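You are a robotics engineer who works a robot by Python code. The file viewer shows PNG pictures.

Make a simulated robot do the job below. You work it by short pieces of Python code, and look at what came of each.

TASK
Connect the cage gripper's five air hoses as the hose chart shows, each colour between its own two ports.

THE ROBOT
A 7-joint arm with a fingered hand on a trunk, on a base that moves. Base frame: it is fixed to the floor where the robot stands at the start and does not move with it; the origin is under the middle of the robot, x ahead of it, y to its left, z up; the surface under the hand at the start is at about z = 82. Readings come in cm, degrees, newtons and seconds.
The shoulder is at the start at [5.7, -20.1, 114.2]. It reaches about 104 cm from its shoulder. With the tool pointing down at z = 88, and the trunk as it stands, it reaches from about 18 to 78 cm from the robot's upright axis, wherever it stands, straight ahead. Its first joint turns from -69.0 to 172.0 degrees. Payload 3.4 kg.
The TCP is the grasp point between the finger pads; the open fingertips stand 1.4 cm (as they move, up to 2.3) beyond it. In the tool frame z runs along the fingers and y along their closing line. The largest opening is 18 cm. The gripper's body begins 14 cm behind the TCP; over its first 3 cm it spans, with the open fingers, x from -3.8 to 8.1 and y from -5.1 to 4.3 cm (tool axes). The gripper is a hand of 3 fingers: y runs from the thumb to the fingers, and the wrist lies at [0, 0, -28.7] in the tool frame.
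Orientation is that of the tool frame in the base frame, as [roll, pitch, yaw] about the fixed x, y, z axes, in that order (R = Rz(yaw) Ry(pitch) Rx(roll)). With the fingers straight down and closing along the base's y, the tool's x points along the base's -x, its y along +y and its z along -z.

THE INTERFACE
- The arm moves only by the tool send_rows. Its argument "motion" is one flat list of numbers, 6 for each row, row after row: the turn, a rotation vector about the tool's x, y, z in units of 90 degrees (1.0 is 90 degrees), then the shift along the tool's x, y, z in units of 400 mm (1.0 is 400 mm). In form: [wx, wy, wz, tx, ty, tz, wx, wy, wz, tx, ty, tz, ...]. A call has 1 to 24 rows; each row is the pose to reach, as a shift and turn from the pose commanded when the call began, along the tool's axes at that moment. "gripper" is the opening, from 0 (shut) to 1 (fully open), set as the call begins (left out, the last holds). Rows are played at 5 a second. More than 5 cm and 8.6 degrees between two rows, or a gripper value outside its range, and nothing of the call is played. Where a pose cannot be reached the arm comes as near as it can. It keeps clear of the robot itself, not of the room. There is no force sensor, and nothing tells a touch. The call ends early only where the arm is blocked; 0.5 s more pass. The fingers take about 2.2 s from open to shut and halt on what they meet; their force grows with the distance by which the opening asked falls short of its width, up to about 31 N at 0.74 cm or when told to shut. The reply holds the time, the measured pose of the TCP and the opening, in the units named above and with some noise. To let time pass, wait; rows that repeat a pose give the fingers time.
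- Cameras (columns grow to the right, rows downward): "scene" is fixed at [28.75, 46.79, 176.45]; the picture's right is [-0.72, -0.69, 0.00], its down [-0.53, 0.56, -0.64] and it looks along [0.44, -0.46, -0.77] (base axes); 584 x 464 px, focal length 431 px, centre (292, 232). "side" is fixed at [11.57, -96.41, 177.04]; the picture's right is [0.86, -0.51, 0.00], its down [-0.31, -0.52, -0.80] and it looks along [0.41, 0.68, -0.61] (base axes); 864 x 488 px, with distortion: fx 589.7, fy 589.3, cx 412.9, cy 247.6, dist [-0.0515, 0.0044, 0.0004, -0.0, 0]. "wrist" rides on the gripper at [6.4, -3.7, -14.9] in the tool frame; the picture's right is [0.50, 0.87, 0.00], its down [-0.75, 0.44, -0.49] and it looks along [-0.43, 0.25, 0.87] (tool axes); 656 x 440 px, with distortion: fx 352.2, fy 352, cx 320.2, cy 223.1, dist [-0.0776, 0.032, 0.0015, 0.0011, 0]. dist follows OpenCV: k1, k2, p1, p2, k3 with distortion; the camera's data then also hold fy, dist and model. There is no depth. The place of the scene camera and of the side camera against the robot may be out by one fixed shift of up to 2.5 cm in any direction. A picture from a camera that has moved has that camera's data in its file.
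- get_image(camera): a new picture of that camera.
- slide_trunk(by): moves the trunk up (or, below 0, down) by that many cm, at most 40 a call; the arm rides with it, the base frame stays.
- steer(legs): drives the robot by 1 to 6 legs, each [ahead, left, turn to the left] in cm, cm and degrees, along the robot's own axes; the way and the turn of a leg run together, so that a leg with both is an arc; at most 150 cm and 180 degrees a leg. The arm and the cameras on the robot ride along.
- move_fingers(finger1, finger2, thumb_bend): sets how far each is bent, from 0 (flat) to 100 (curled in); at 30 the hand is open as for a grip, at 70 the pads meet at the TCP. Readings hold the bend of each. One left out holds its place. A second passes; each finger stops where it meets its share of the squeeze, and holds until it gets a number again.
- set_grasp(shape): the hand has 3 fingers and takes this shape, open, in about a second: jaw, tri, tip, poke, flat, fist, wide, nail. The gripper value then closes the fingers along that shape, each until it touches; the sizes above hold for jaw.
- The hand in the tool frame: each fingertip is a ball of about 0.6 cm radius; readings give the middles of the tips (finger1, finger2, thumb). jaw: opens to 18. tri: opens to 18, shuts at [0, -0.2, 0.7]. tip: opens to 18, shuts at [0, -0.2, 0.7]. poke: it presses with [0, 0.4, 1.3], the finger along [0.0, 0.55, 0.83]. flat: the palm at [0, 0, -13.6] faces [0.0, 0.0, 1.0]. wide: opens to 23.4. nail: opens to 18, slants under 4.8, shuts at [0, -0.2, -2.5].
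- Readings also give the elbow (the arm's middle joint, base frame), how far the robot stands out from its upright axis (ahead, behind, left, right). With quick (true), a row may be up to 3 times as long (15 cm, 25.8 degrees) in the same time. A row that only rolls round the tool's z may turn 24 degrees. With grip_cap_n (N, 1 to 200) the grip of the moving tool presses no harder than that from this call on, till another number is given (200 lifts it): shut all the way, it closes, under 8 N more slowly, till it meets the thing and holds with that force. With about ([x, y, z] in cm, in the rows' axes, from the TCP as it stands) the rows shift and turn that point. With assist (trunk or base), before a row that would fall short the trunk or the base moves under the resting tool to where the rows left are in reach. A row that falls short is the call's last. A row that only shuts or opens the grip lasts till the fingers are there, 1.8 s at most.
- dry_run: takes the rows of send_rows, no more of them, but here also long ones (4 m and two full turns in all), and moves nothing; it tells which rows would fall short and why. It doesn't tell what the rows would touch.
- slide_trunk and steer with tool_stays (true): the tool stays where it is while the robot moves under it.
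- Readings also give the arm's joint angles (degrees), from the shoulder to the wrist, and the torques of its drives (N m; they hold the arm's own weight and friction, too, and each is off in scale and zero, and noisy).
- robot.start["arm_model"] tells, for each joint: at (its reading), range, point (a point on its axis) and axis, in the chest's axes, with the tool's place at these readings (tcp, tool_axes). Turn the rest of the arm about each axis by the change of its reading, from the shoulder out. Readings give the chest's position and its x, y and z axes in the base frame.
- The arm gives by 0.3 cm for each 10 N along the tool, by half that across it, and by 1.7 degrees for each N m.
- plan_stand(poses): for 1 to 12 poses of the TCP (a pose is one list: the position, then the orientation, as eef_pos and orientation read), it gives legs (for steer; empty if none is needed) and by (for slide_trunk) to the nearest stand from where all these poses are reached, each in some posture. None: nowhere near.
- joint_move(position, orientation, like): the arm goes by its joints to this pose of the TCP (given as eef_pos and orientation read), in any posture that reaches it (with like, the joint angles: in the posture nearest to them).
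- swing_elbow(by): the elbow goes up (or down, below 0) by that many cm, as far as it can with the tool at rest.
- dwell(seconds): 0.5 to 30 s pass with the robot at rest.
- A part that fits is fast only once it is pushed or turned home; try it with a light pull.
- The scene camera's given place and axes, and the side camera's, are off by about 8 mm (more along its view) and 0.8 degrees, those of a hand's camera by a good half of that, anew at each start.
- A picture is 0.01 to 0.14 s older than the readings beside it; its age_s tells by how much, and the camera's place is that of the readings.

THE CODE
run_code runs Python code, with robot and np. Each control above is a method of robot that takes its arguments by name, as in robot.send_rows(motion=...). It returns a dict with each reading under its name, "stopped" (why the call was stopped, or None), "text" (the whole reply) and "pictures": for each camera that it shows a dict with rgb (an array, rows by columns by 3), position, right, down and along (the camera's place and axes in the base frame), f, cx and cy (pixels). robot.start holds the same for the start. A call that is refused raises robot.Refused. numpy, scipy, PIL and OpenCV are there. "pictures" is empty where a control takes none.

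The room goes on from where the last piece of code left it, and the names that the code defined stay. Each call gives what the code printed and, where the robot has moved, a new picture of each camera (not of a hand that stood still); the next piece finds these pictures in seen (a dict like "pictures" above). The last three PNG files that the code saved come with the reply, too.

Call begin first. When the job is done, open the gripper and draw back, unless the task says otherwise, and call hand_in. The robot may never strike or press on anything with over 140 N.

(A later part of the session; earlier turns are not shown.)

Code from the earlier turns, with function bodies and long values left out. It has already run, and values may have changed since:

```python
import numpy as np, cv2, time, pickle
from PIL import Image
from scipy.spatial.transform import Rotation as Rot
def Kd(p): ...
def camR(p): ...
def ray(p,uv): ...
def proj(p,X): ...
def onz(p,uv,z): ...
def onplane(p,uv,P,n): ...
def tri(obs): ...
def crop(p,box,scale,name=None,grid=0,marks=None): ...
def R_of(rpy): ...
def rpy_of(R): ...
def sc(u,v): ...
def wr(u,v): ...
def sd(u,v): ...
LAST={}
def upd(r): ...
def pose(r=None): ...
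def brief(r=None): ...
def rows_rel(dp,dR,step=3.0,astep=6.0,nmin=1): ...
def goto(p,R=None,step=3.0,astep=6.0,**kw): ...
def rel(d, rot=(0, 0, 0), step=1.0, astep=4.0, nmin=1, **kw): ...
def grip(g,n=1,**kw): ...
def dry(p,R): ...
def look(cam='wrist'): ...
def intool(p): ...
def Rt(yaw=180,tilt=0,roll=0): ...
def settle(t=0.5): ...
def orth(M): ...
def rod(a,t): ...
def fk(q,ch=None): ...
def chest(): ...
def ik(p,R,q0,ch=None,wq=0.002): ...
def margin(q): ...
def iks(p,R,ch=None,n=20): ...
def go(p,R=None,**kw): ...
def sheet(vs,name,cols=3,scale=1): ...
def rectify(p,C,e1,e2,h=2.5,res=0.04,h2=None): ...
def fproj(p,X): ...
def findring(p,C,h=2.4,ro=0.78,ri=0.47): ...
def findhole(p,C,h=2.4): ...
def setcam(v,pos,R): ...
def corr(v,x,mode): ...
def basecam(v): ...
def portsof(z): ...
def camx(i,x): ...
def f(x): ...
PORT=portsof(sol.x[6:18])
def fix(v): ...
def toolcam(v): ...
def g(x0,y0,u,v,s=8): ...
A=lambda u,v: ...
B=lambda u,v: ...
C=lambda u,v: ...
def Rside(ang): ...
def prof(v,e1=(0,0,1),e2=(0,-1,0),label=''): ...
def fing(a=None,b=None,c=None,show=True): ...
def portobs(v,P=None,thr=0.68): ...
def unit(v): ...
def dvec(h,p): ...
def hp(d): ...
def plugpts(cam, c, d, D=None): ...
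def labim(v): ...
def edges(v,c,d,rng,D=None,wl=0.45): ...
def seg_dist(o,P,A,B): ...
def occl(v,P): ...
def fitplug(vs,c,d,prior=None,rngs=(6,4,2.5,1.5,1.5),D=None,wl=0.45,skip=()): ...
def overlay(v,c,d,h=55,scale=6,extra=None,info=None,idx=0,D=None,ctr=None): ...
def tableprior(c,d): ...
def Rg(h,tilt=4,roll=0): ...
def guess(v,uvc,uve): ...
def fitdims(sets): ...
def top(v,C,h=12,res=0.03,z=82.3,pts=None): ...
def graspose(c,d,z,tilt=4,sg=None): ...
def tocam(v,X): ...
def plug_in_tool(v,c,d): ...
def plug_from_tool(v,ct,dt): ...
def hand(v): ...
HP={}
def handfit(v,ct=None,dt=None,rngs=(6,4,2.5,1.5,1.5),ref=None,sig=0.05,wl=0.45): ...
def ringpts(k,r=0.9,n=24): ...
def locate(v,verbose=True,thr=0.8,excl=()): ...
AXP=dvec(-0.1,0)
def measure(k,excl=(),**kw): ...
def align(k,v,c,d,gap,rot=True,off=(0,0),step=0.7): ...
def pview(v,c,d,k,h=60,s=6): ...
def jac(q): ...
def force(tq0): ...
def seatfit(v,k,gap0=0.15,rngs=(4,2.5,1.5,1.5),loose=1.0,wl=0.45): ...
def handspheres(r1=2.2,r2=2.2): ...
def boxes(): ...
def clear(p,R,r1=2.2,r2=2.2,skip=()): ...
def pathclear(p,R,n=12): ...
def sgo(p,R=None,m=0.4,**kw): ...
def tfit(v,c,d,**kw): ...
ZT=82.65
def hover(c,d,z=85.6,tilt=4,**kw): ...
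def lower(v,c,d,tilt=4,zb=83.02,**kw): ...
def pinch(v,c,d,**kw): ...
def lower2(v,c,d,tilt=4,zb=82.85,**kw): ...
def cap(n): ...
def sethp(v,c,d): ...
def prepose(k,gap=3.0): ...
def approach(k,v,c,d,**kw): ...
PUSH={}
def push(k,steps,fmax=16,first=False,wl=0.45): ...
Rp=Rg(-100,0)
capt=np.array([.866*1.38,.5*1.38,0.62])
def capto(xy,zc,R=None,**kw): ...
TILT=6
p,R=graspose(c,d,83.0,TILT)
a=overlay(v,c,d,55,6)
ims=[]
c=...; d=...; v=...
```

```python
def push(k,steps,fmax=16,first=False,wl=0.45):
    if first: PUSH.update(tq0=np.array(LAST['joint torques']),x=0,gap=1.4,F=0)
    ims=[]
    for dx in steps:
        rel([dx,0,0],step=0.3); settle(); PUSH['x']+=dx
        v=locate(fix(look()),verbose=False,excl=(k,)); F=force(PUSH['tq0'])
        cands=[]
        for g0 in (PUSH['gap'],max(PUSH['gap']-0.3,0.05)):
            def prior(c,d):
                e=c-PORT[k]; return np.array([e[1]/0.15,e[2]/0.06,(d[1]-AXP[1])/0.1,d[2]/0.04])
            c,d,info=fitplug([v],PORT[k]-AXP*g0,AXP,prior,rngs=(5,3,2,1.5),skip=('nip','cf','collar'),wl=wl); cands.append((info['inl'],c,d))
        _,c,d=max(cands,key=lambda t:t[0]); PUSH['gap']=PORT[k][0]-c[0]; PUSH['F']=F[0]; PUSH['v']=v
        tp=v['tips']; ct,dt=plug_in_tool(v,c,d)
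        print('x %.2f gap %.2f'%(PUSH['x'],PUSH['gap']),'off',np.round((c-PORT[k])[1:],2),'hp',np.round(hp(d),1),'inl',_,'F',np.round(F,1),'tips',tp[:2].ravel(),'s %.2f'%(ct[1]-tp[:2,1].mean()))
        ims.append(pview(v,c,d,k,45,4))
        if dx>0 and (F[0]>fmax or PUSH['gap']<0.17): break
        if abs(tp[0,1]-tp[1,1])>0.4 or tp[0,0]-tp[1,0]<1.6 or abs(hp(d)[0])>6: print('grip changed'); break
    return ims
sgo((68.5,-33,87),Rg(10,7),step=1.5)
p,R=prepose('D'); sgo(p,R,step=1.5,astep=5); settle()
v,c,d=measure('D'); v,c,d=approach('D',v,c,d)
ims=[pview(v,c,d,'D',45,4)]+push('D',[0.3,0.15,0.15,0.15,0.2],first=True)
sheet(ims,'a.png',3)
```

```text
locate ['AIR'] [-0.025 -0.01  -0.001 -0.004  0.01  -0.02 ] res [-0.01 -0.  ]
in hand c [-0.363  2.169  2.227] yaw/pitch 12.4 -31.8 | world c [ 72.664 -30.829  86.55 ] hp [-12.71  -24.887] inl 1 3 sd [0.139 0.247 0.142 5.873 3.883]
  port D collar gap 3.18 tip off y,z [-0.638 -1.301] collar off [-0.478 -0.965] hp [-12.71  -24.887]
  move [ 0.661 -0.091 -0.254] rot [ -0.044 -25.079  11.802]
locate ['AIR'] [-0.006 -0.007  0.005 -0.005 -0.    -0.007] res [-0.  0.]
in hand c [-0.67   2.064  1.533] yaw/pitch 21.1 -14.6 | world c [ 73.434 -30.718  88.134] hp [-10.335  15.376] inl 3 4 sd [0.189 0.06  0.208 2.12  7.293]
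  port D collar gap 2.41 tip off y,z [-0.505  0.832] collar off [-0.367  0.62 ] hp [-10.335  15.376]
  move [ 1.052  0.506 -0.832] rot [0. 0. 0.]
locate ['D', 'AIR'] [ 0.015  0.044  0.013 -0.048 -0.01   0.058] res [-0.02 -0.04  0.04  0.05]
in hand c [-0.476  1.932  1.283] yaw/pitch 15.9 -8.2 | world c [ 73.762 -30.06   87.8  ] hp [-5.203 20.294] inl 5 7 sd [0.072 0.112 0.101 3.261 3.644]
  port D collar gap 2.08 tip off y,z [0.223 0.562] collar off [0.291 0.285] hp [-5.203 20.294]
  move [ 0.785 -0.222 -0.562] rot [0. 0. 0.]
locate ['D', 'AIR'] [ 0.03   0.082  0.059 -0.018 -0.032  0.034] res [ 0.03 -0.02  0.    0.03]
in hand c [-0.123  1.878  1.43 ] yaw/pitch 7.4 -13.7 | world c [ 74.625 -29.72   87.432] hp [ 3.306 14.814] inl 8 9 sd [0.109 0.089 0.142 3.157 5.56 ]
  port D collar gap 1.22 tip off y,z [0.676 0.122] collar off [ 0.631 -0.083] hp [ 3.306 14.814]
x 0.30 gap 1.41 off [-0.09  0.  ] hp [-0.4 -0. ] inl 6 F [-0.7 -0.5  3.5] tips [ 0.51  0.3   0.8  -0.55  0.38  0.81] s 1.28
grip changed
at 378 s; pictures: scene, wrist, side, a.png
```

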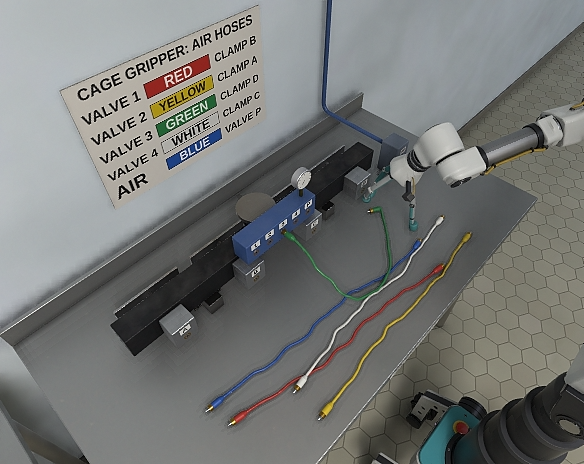

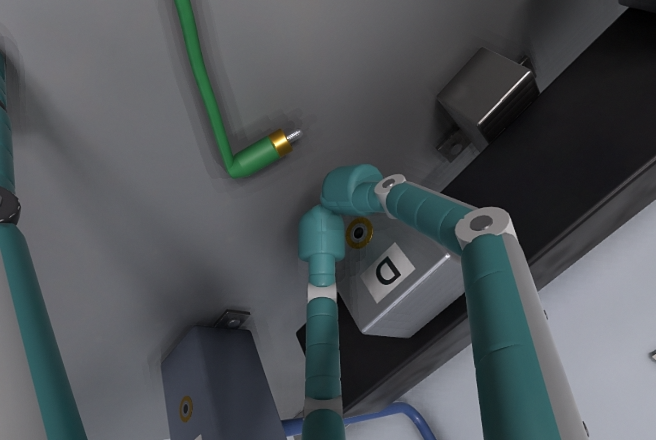

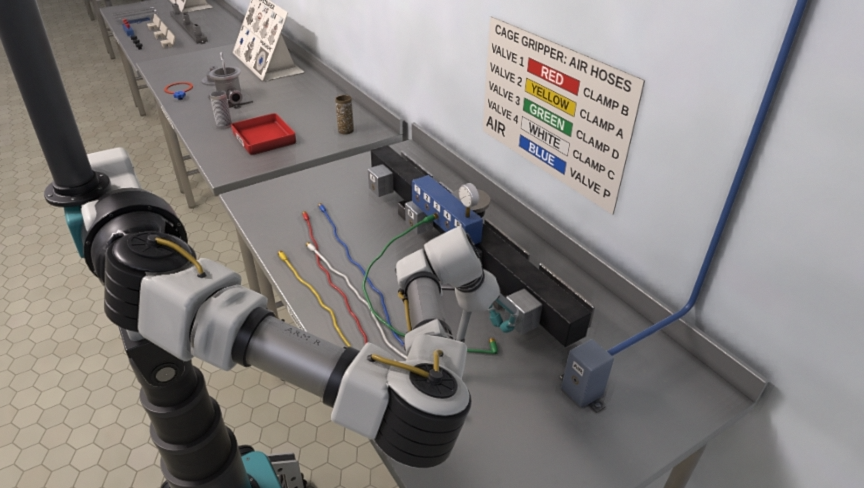

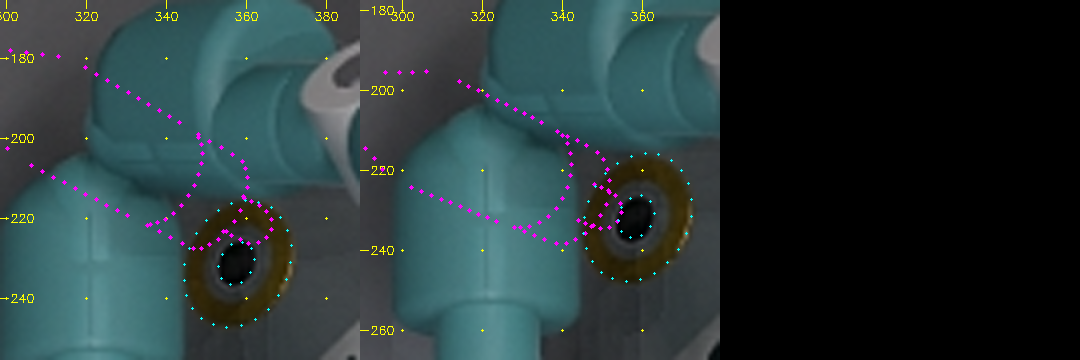

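```python
rel([-3,0,4],step=1); fing(55,55,40)
sgo((65,-33,93),Rg(30,3)); settle(); v=fix(look())
Image.fromarray(top(v,[66,-28],14)).save('a.png'); brief()
for b in ((70,70,58),(71,71,58),(72,72,58)):
    fing(*b); settle(); print(LAST['fingertips'],LAST['grip_width'])
fing(69,69,58); settle()
```

```text
(55, 55, 40) [[3.52, 1.93, 0.65], [-3.48, 2.0, 0.7], [-0.06, -7.47, 0.82]] [55.0, 55.0, 39.0] None
t 382.7 pos [64.82, -32.95, 92.94] rpy [177.0, -0.1, 119.8] w 8.56 stop None q [85.7, 56.5, -89.3, 115.5, 83.6, -85.1, 29.4]
(70, 70, 58) [[0.57, 0.38, 0.72], [-0.66, 0.4, 0.66], [-0.08, -3.49, 0.69]] [70.0, 70.0, 57.0] None
[[0.61, 0.3, 0.74], [-0.6, 0.29, 0.69], [-0.08, -3.49, 0.69]] 2.45
(71, 71, 58) [[0.46, 0.12, 0.59], [-0.52, 0.2, 0.63], [-0.08, -3.49, 0.69]] [70.0, 70.0, 57.0] None
[[0.46, 0.12, 0.59], [-0.52, 0.2, 0.63], [-0.08, -3.49, 0.69]] 2.27
(72, 72, 58) [[0.48, 0.11, 0.62], [-0.54, 0.11, 0.66], [-0.08, -3.49, 0.69]] [71.0, 71.0, 57.0] None
[[0.48, 0.11, 0.62], [-0.54, 0.11, 0.66], [-0.08, -3.49, 0.69]] 2.19
(69, 69, 58) [[0.79, 0.46, 0.64], [-0.68, 0.38, 0.7], [-0.08, -3.49, 0.69]] [69.0, 69.0, 57.0] None
at 388 s; pictures: scene, wrist, side, a.png
```

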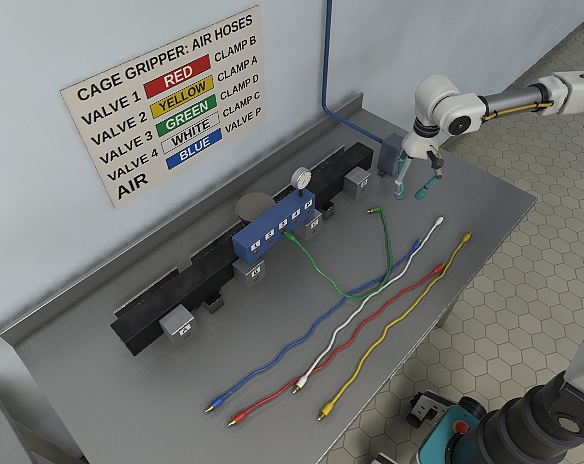

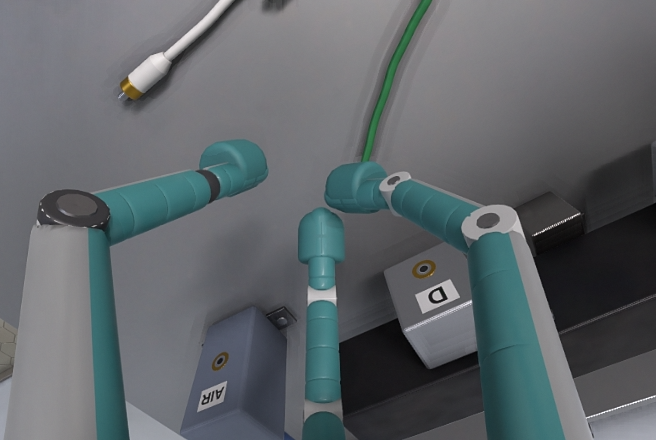

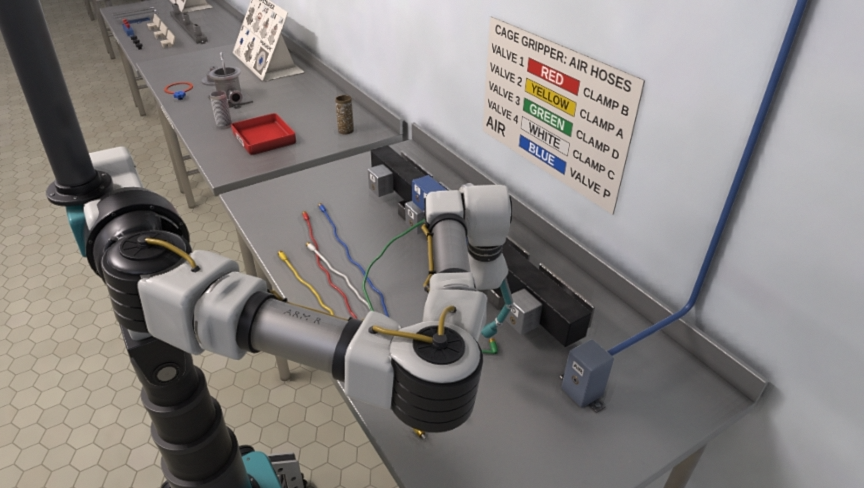

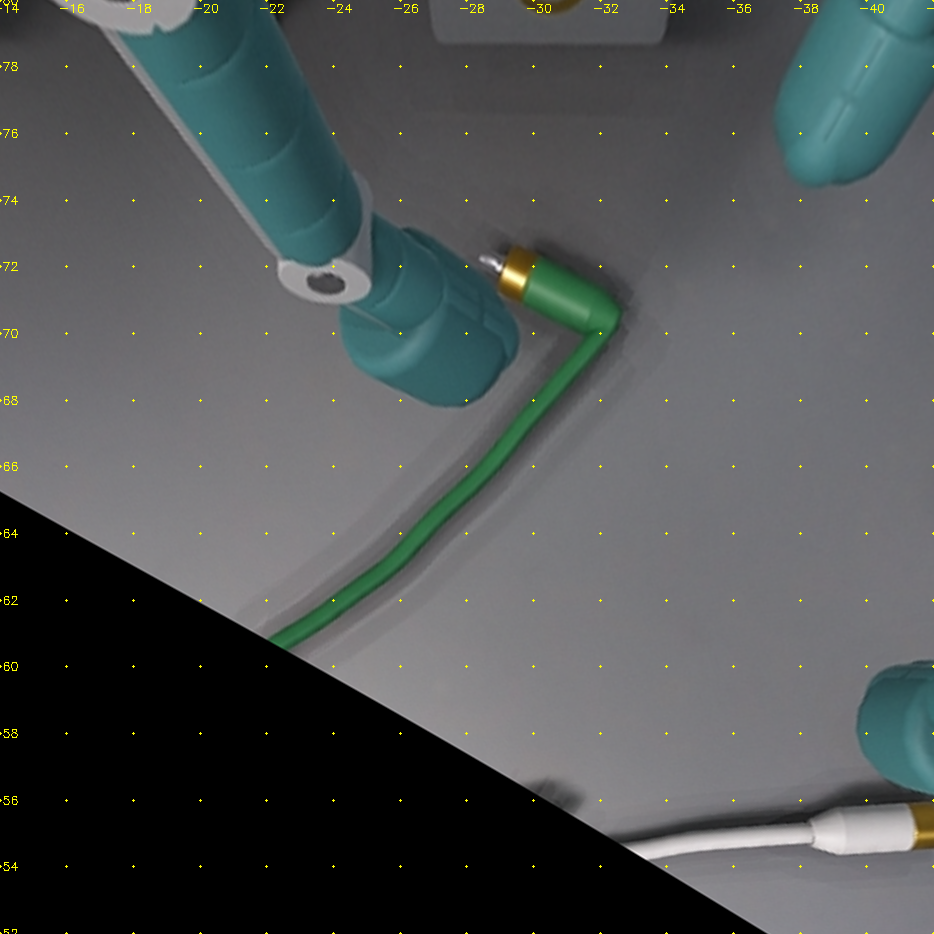

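```python
sgo((66,-31,92),Rg(0,3))
fing(63,50,0); fing(100); settle(1.0); fing(None,70); settle(0.5); print(LAST['fingertips'])
Rp=Rg(0,3); capt=np.array([-.866*1.38,.5*1.38,0.62])
def capto(xy,zc,R=None,**kw):
    R=Rp if R is None else R
    return go(np.array([xy[0],xy[1],zc])-R@capt,R,**kw)
capto((69.5,-28.9),86,step=2); capto((69.5,-28.9),83.2,step=1); v=fix(look()); ims=[top(v,[70,-33],8,0.035)]
for xy in ((71.2,-29.7),(72.4,-30.9),(72.9,-32.4),(72.7,-33.8),(71.9,-34.9)):
    capto(xy,83.2,step=0.4); v=fix(look()); ims.append(top(v,[70,-33],8,0.035))
sheet(ims,'a.png',3)
```

```text
(63, 50, 0) [[1.93, 1.12, 0.71], [-4.44, 2.56, 0.69], [0.03, -12.12, -0.6]] [63.0, 50.0, 30.0] None
(100, None, None) [[-3.65, -2.15, -3.91], [-4.44, 2.56, 0.69], [-0.02, -13.71, -1.47]] [91.0, 50.0, 0.0] None
(None, 70, None) [[-3.84, -2.23, -7.02], [-0.62, 0.42, 0.75], [-0.02, -13.71, -1.47]] [100.0, 70.0, 0.0] None
[[-3.84, -2.23, -7.02], [-0.61, 0.33, 0.79], [-0.02, -13.71, -1.47]]
at 405 s; pictures: scene, wrist, side, a.png
```

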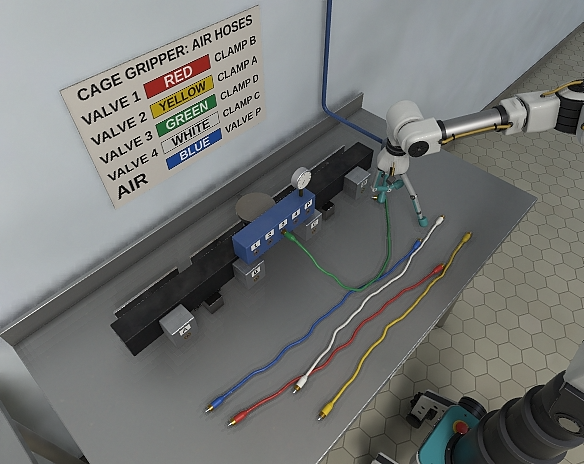

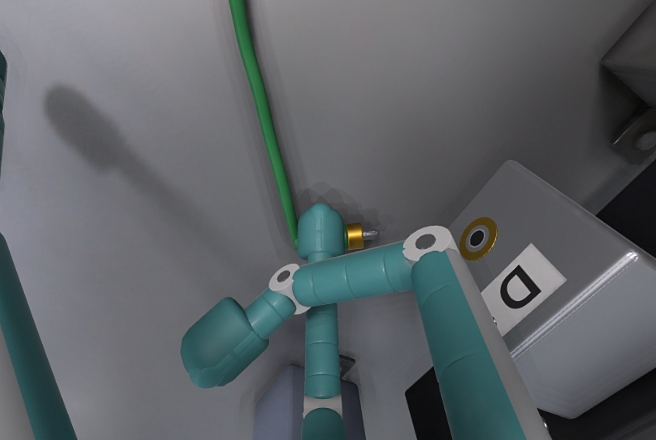

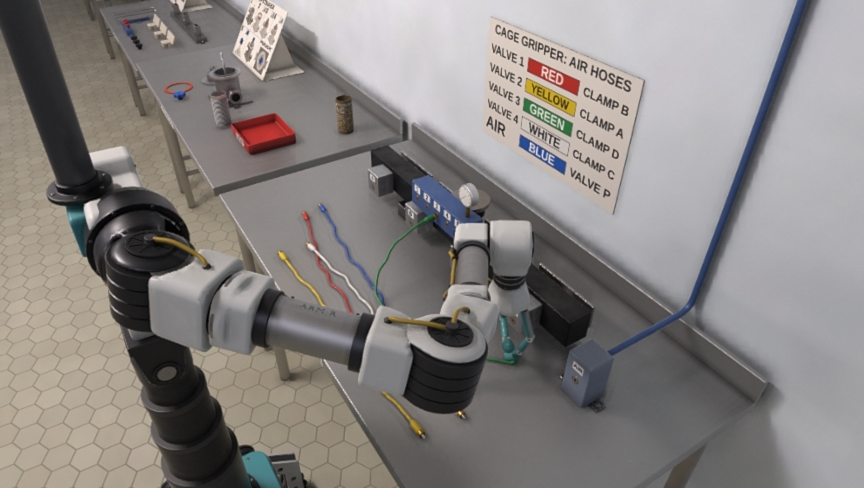

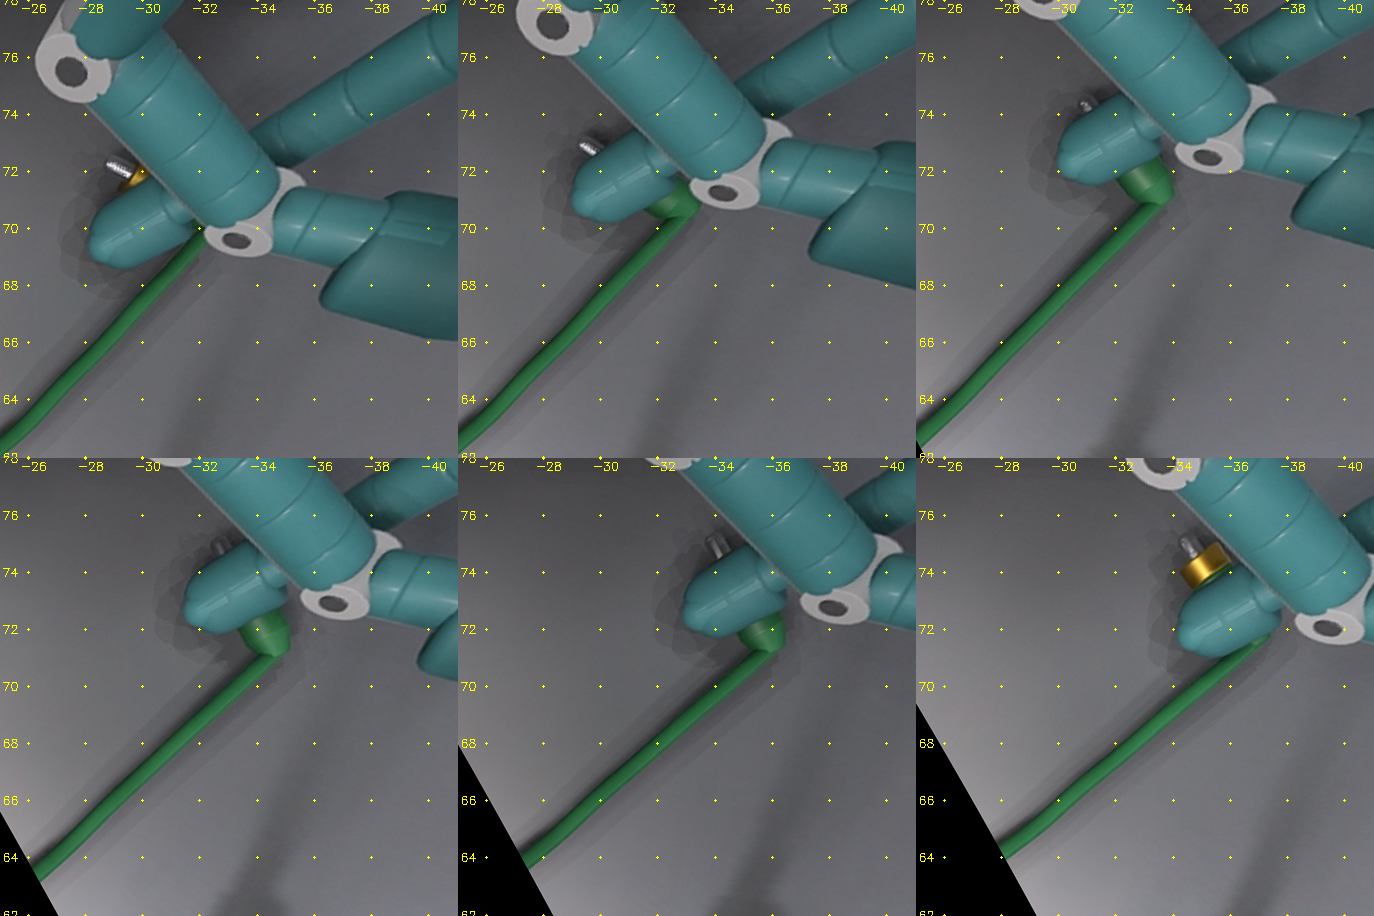

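```python
rel([-0.6,0.7,2]); rel([-3,0,5],step=2); fing(None,50); fing(63); settle(1); fing(63,63); settle(); v=fix(look())
c,d=tfit(v,np.array([74.4,-34.9,ZT]),dvec(40,0))
SG=1.9; TILT=4
p,R=graspose(c,d,83.0,TILT); print(clear(p,R))
sgo((69,-38,92),Rg(hp(d)[0],TILT))
v,c,d=hover(c,d,tilt=TILT); Image.fromarray(overlay(v,c,d,70,6)).save('a.png')
```

```text
(None, 50, None) [[-3.84, -2.23, -7.02], [-4.6, 2.63, 0.7], [-0.02, -13.71, -1.47]] [100.0, 50.0, 0.0] None
(63, None, None) [[-0.22, -0.14, -1.52], [-4.38, 2.5, 0.67], [-0.02, -13.71, -1.47]] [75.0, 50.0, 0.0] None
(63, 63, None) [[1.94, 1.04, 0.73], [-2.08, 1.13, 0.71], [-0.02, -13.71, -1.47]] [63.0, 63.0, 0.0] None
table plug [ 74.19  -34.67   82.593] [35.496 -1.083] inl 54 57
[(3.37, 'clampD', 3), (3.68, 'beam', 22), (6.45, 'air', 22)]
table plug [ 74.216 -34.566  82.704] [36.409 -0.294] inl 40 41
at 416 s; pictures: scene, wrist, side, a.png
```

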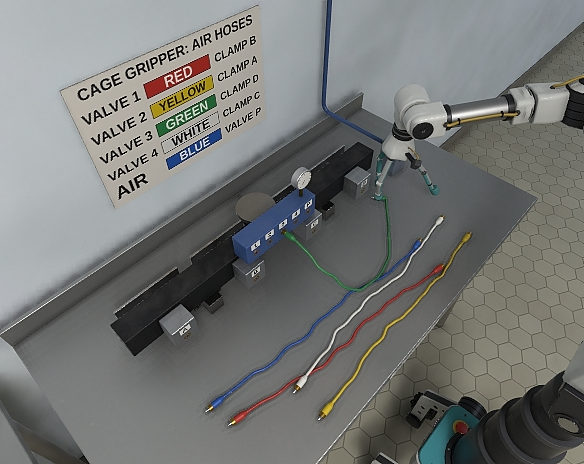

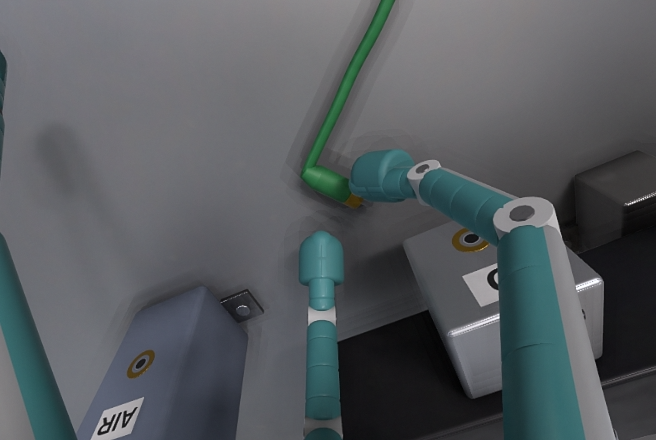

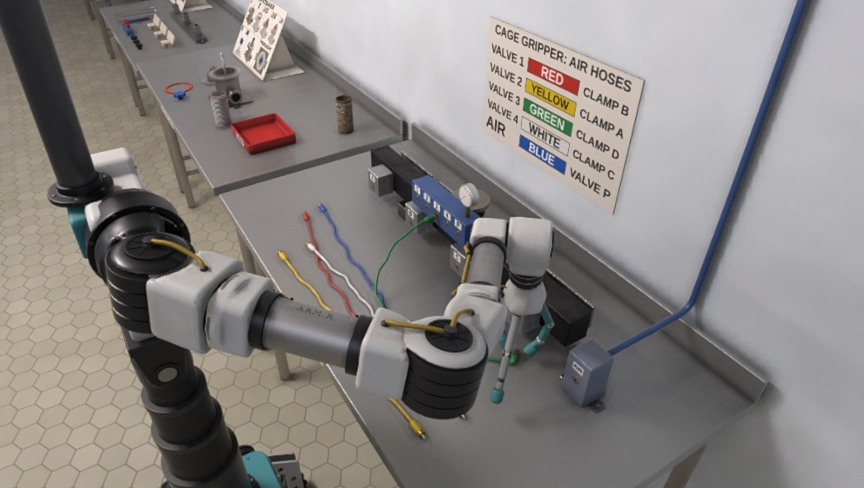

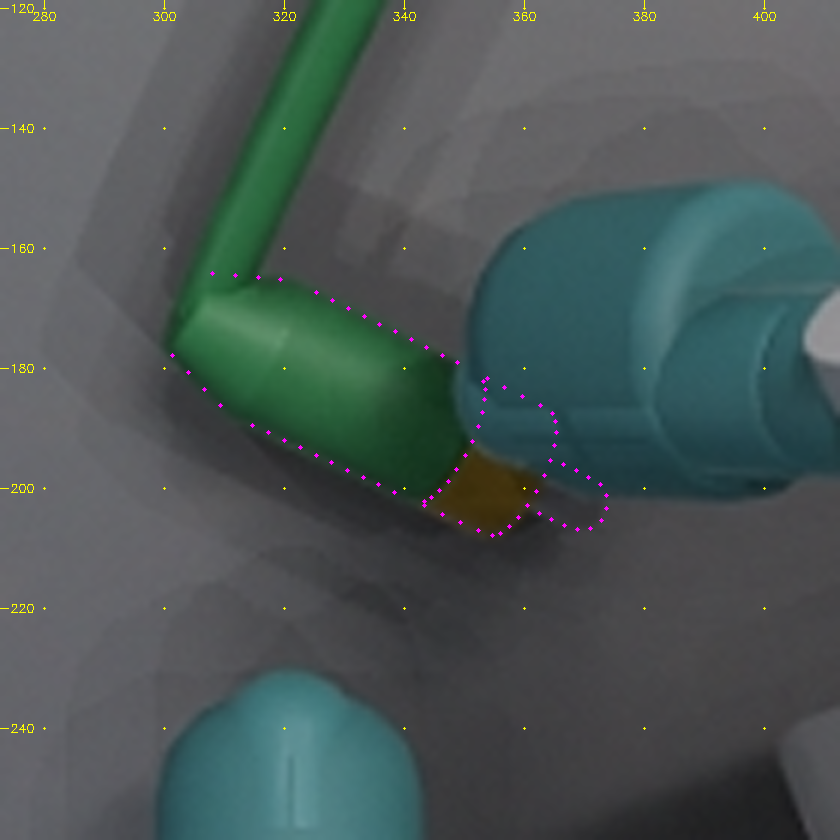

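```python
v,c,d=lower(v,c,d,tilt=TILT,zb=82.98)
fing(70,70); settle(); v=fix(look()); c,d=tfit(v,c-d*0.25,d); sethp(v,c,d); ims=[overlay(v,c,d,45,4)]
def held2(): 
    tp=np.array(LAST['fingertips']); return 1.7<tp[0,0]-tp[1,0]<2.5 and abs(tp[0,1]-tp[1,1])<0.5
rel([0,0,0.35])
rear0=c-d*3.6; h0=hp(d)[0]; rear1=np.array([67.5,-38.5,rear0[2]]); h1=-55
for f in np.linspace(0,1,9)[1:]:
    h=h0+(h1-h0)*f; R=Rg(h,TILT); re=rear0+(rear1-rear0)*min(1,f*1.5)+[0,0,0.3]
    p=re-R@(HP['c']-HP['d']*3.6)
    if not sgo(p,R,step=0.7,astep=4): break
    v=fix(look()); c,d=handfit(v); print(LAST['t'],LAST['fingertips'][:2]); ims.append(overlay(v,c,d,45,4))
    if not held2(): break
sheet(ims,'a.png',3)
```

```text
table plug [ 74.142 -34.554  82.648] [36.545 -0.552] inl 57 58
  in tool (array([0.013, 2.6  , 1.869]), array([0.006, 0.997, 0.079])) tcp [ 71.946 -36.166  84.33 ] [20.28, 2.31, 9.6, 1.21] [[1.94, 1.04, 0.73], [-1.93, 1.16, 0.82]]
table plug [ 74.235 -34.498  82.733] [36.281 -1.182] inl 57 58
  in tool (array([-0.011,  2.62 ,  1.178]), array([0.   , 0.996, 0.091])) tcp [ 72.052 -36.081  83.724] [20.5, 2.35, 9.46, 1.21] [[1.94, 1.04, 0.73], [-1.93, 1.16, 0.82]]
(70, 70, None) [[1.0, 0.38, 0.9], [-1.07, 0.31, 0.88], [-0.02, -13.71, -1.47]] [68.0, 68.0, 0.0] None
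table plug [ 73.933 -34.698  82.668] [35.6   -0.367] inl 30 34
  pinch in tool [-0.003  2.267  1.382] [-0.01   0.997  0.077] pivot [0.017 0.345 1.233] s 1.92
in hand c [0.002 2.261 1.376] yaw/pitch 1.0 -4.3 | world c [ 73.651 -35.676  83.068] hp [23.705 -0.351] inl 31 34 sd [0.025 0.018 0.047 0.55  1.172]
422.3 [[1.04, 0.4, 0.81], [-0.95, 0.31, 0.86]]
in hand c [0.035 2.257 1.351] yaw/pitch 0.3 -3.6 | world c [ 73.401 -36.847  82.979] hp [12.428  0.261] inl 33 33 sd [0.022 0.021 0.047 0.572 1.151]
423.4 [[1.04, 0.4, 0.81], [-0.95, 0.31, 0.86]]
in hand c [0.033 2.261 1.357] yaw/pitch 0.2 -3.6 | world c [ 72.594 -37.694  83.023] hp [1.381 0.405] inl 32 34 sd [0.019 0.024 0.047 0.58  1.174]
424.5 [[1.04, 0.4, 0.81], [-0.95, 0.31, 0.86]]
in hand c [0.034 2.255 1.326] yaw/pitch 0.3 -3.0 | world c [ 72.072 -38.849  82.927] hp [-9.769  0.85 ] inl 34 35 sd [0.016 0.026 0.047 0.586 1.211]
425.5 [[1.04, 0.4, 0.81], [-0.95, 0.31, 0.86]]
in hand c [0.023 2.263 1.343] yaw/pitch 0.4 -3.2 | world c [ 71.125 -39.689  83.117] hp [-21.836   0.705] inl 32 35 sd [0.014 0.027 0.046 0.571 1.174]
426.5 [[1.04, 0.4, 0.81], [-0.95, 0.31, 0.86]]
in hand c [0.04  2.263 1.316] yaw/pitch 0.0 -2.6 | world c [ 70.661 -40.496  83.064] hp [-32.26    1.512] inl 35 36 sd [0.013 0.028 0.047 0.572 1.165]
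427.7 [[1.04, 0.4, 0.81], [-0.95, 0.31, 0.86]]
in hand c [0.026 2.266 1.33 ] yaw/pitch 0.3 -2.8 | world c [ 70.219 -41.143  83.049] hp [-43.893   1.085] inl 35 35 sd [0.014 0.027 0.047 0.576 1.205]
428.9 [[1.04, 0.4, 0.81], [-0.95, 0.31, 0.86]]
in hand c [-0.018  2.279  1.351] yaw/pitch 1.3 -3.3 | world c [ 69.69  -41.585  83.076] hp [-56.239   0.802] inl 34 35 sd [0.015 0.026 0.046 0.568 1.209]
430.1 [[1.04, 0.4, 0.81], [-0.95, 0.31, 0.86]]
at 430 s; pictures: scene, wrist, side, a.png
```

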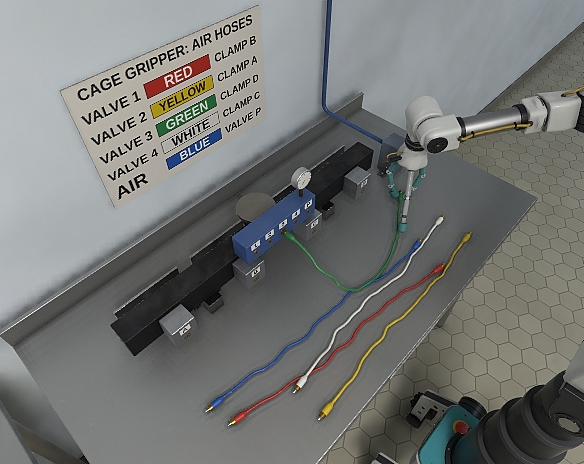

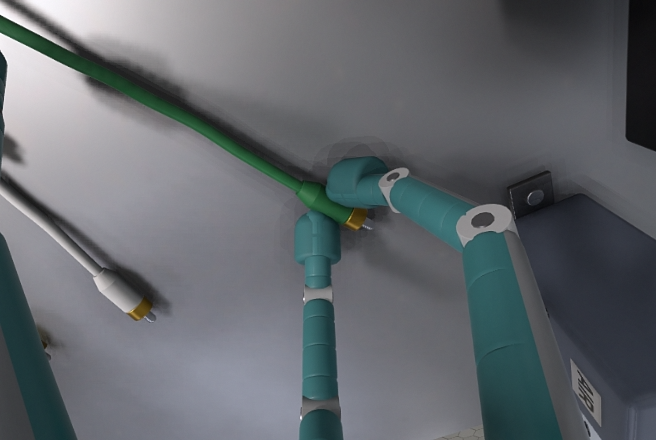

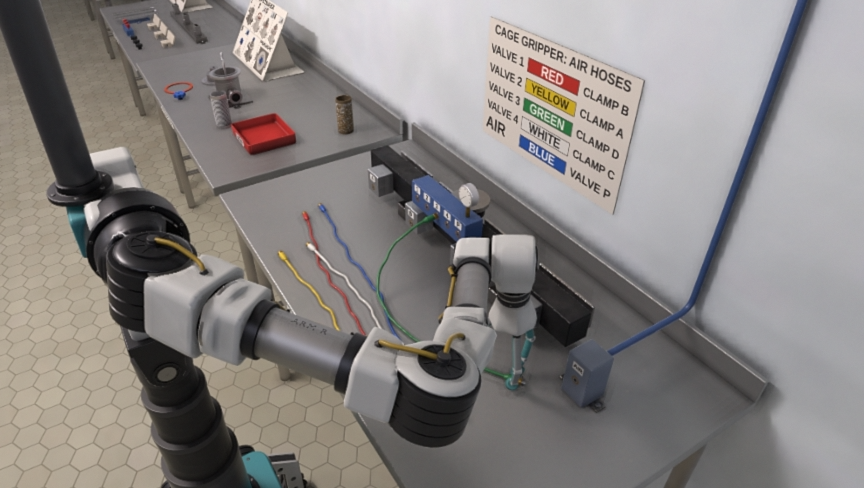

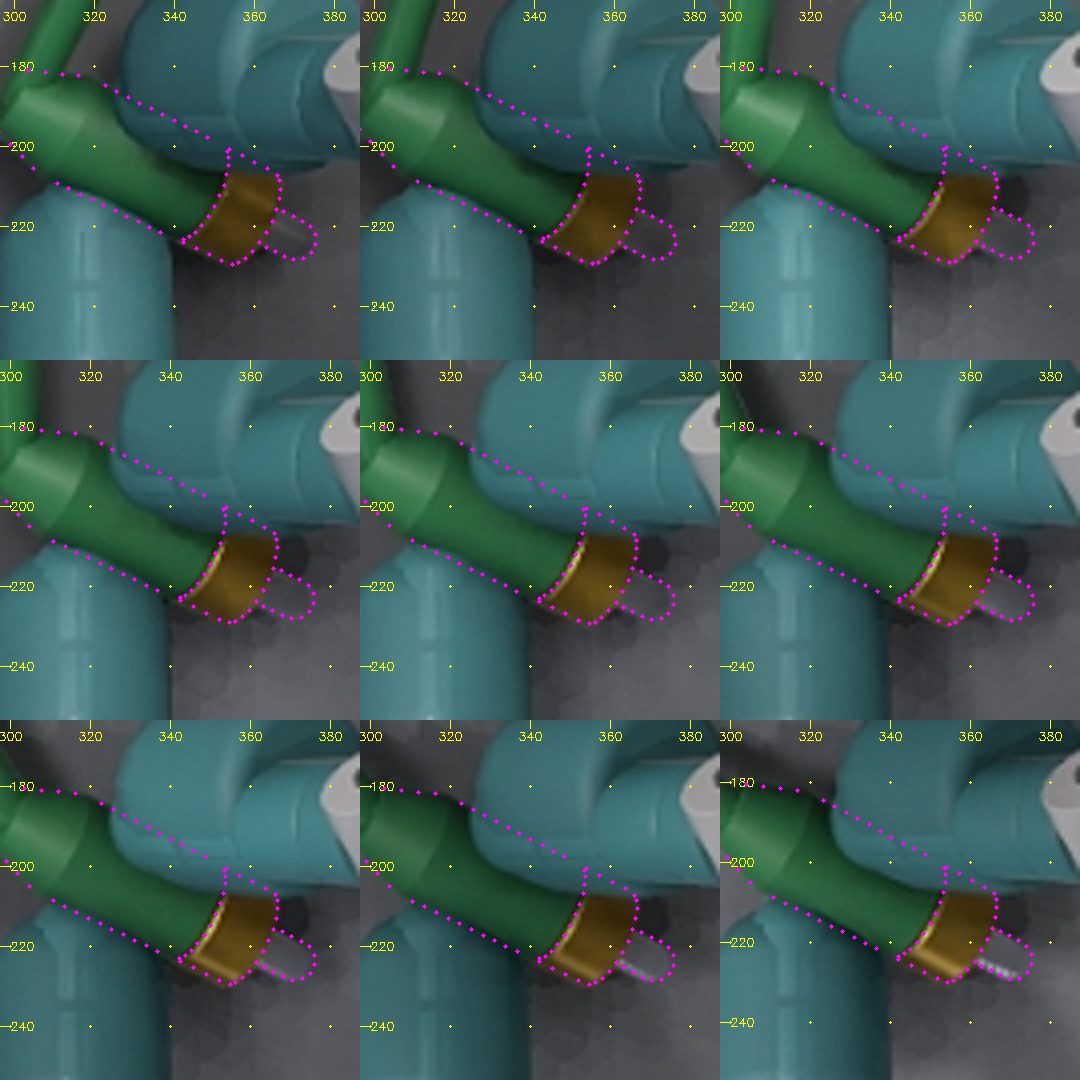

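```python
rel([0,0,-0.3]); fing(66,66); fing(63,63); settle(); v=fix(look()); c,d=tfit(v,c-[0,0,0.35],d)
rel([0,0,5],step=1.5); fing(69,69,59); settle(1); print(LAST['fingertips'])
def R3(h,tilt=0,roll=0):
    return Rot.from_euler('z',h,degrees=True).as_matrix()@Rot.from_euler('x',roll,degrees=True).as_matrix()@Rot.from_euler('y',-tilt,degrees=True).as_matrix()@R_of([180,0,180])
def handspheres(r1=2.2,r2=2.2,r3=None):
    S=[]; z=np.array([0,0,1.]); tp=np.array(LAST['fingertips'])
    for e,r in ((np.array([.866,.5,0]),np.hypot(*tp[0,:2])),(np.array([-.866,.5,0]),np.hypot(*tp[1,:2])),(np.array([0,-1.,0]),np.hypot(*tp[2,:2]))):
        if r>10:
            for f in np.linspace(0,1,9): S.append((e*(3.2*(1-f)+(r+.5)*f)+z*(-14.5*(1-f)-2*f),1.3))
            continue
        kn=5.2+0.45*(r-0.7); dj=3.0+0.8*(r-0.7)
        S+=[(e*r+z*.72,.6),(e*(r+.65)+z*.62,1.05),(e*(r+1.1)+z*0.0,1.1),(e*(r+1.45)-z*.35,1.1)]
        for f in np.linspace(0,1,7): S.append((e*(dj*(1-f)+kn*f)+z*(-2.7*(1-f)-7.7*f),.72))
        for f in np.linspace(0.2,1,5): S.append((e*(kn*(1-f)+3.2*f)+z*(-7.7*(1-f)-14.5*f),.8))
    S+=[(np.array([0,0,-18.]),5.2),(np.array([7,-4.1,-16.]),2.5),(np.array([0,0,-27.]),6)]
    return np.array([s[0] for s in S]),np.array([s[1] for s in S])
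def occl(v,P):
    t,R=v['tcp']; o=np.array(v['position']); m=np.zeros(len(P),bool)
    for tp,e in zip(v['tips'],(np.array([.866,.5,0]),np.array([-.866,.5,0]),np.array([0,-1.,0]))):
        if np.hypot(tp[0],tp[1])>10: continue
        f=lambda dr,dz:t+R@(tp+e*dr+[0,0,dz])
        m|=seg_dist(o,P,f(0,0),f(0.01,0))<0.68
        m|=seg_dist(o,P,f(0.7,0),f(1.4,-1.1))<1.15
        m|=seg_dist(o,P,f(1.0,-1),f(4.3,-8.2))<0.8
    return m
S3=2.35; T3=4; Y3=-1.2
def gp3(c,d,z,tilt=None,s=None,y=None):
    tilt=T3 if tilt is None else tilt; R=R3(hp(d)[0],tilt); g=c-d*(S3 if s is None else s); g[2]=z
    return g-R@np.array([0,Y3 if y is None else y,0.72]),R
def hover3(c,d,z=85.4,**kw):
    p,R=gp3(c,d,z)
    assert sgo(p+[0,0,3],R); assert sgo(p,R,step=1.5); settle(); v=fix(look()); c,d=tfit(v,c,d,**kw); return v,c,d
def lower3(v,c,d,zs=(83.8,83.05),**kw):
    for z in zs:
        p,R=gp3(c,d,z); t,Rh=hand(v); rv=Rot.from_matrix(R@Rh.T).as_rotvec(degrees=True)
        rel(p-t,rv if z>83.5 else (0,0,0),step=0.6); settle(); v=fix(look()); c,d=tfit(v,c,d,rngs=(4,2.5,1.5,1.5),**kw)
        print('  in tool',plug_in_tool(v,c,d),'tcp',hand(v)[0],LAST['joint torques'][:4],LAST['fingertips'])
    return v,c,d
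print(clear(*gp3(c,d,83)))
v,c,d=hover3(c,d); a=overlay(v,c,d,55,6)
v,c,d=lower3(v,c,d); sheet([a,overlay(v,c,d,55,6)],'a.png',2)
```

```text
(66, 66, None) [[1.27, 0.76, 0.81], [-1.34, 0.75, 0.72], [-0.02, -13.71, -1.47]] [66.0, 66.0, 0.0] None
(63, 63, None) [[1.98, 1.2, 0.71], [-1.89, 1.09, 0.64], [-0.02, -13.71, -1.47]] [63.0, 63.0, 0.0] None
table plug [ 69.937 -41.721  82.685] [-55.572  -0.17 ] inl 59 60
(69, 69, 59) [[0.64, 0.46, 0.67], [-0.7, 0.27, 0.69], [-0.03, -5.07, 1.27]] [69.0, 69.0, 38.0] None
[[0.64, 0.46, 0.67], [-0.7, 0.27, 0.69], [-0.02, -3.29, 0.78]]
[(4.88, 'air', 26), (6.19, 'clampD', 8), (6.61, 'beam', 26)]
table plug [ 69.931 -41.689  82.58 ] [-56.114   0.079] inl 60 60
table plug [ 69.935 -41.605  82.686] [-56.041   0.472] inl 60 60
  in tool (array([-2.322, -1.25 ,  2.114]), array([-0.998,  0.   ,  0.059])) tcp [ 69.593 -38.871  84.643] [19.8, 2.43, 9.51, 1.16] [[0.64, 0.46, 0.67], [-0.7, 0.27, 0.69], [-0.02, -3.29, 0.78]]
table plug [ 69.963 -41.609  82.731] [-56.119   0.008] inl 60 60
  in tool (array([-2.232, -1.227,  1.166]), array([-0.998, -0.   ,  0.067])) tcp [ 69.693 -39.013  83.748] [19.51, 1.89, 9.41, 1.19] [[0.64, 0.46, 0.67], [-0.7, 0.27, 0.69], [-0.02, -3.29, 0.78]]
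at 445 s; pictures: scene, wrist, side, a.png
```

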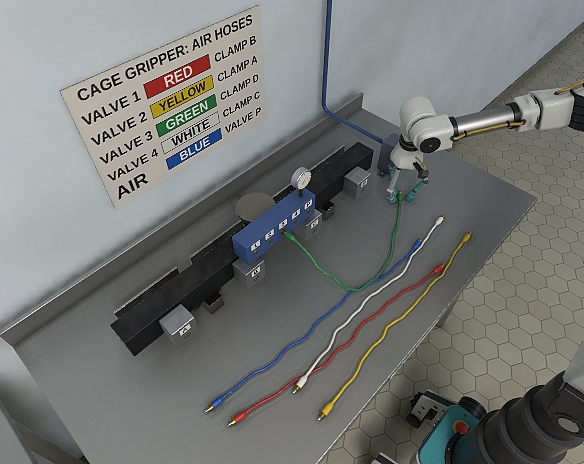

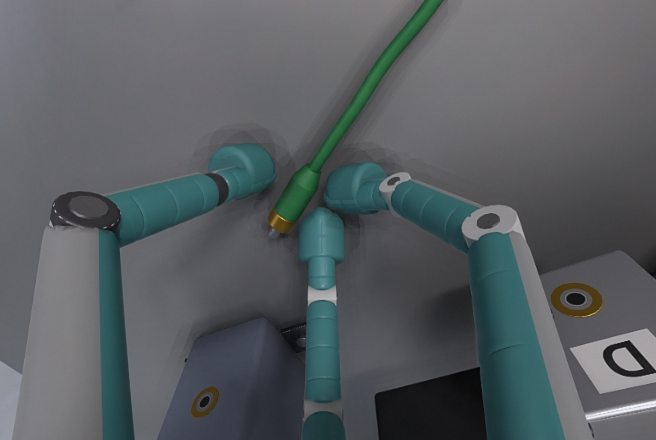

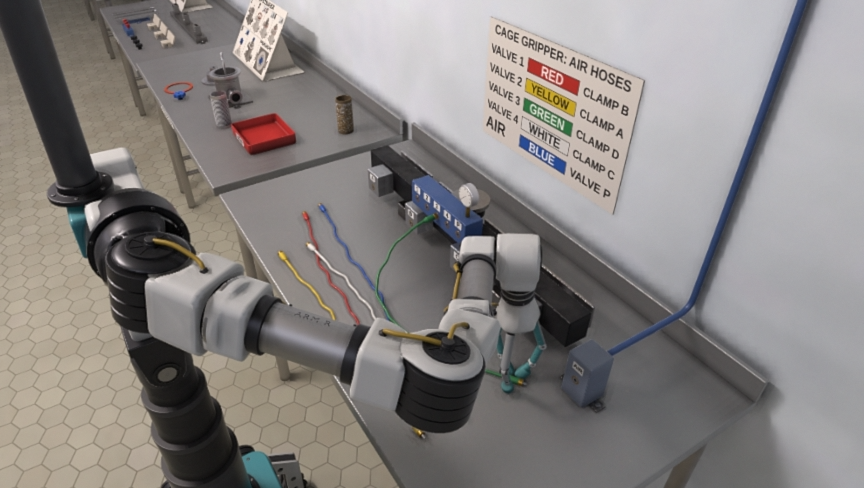

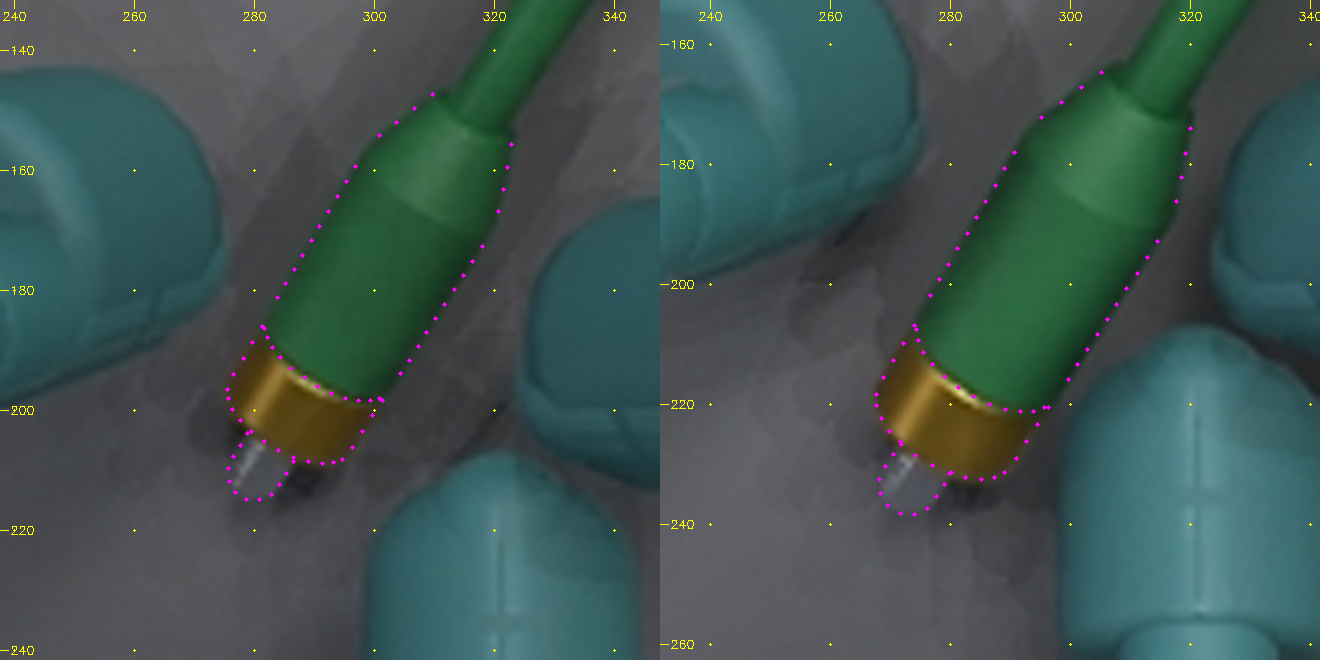

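```python
t,Rh=hand(v); rel(Rh@np.array([0,-0.2,0])+[0,0,-0.1]); settle(); print(LAST['joint torques'])
fing(71,71,70); ims=[]
for i in range(3):
    settle(); print(LAST['fingertips'],LAST['joint torques'][:4])
v=fix(look()); c,d=plug_from_tool(v,np.array([-2.25,-0.7,1.15]),np.array([-0.998,0,0.067])); c,d=tfit(v,c,d); print(plug_in_tool(v,c,d),hand(v)[0]); Image.fromarray(overlay(v,c,d,55,7)).save('a.png')
```

```text
[19.52, 2.43, 9.4, 1.04, -0.9, 0.02, -0.08]
(71, 71, 70) [[0.43, 0.42, 0.64], [-0.46, 0.5, 0.67], [0.07, -1.53, 0.98]] [70.0, 70.0, 69.0] None
[[0.43, 0.42, 0.64], [-0.54, 0.36, 0.64], [0.03, -1.54, 0.96]] [17.76, 2.8, 8.01, 1.04]
[[0.43, 0.42, 0.64], [-0.54, 0.36, 0.64], [0.03, -1.54, 0.96]] [17.75, 2.72, 8.08, 1.11]
[[0.43, 0.42, 0.64], [-0.54, 0.36, 0.64], [0.03, -1.54, 0.96]] [17.88, 2.75, 8.07, 0.99]
table plug [ 70.428 -41.443  82.706] [-56.07    1.103] inl 30 31
(array([-2.337, -0.59 ,  1.225]), array([-0.999, -0.   ,  0.048])) [ 69.567 -39.113  83.772]
at 449 s; pictures: scene, wrist, side, a.png
```

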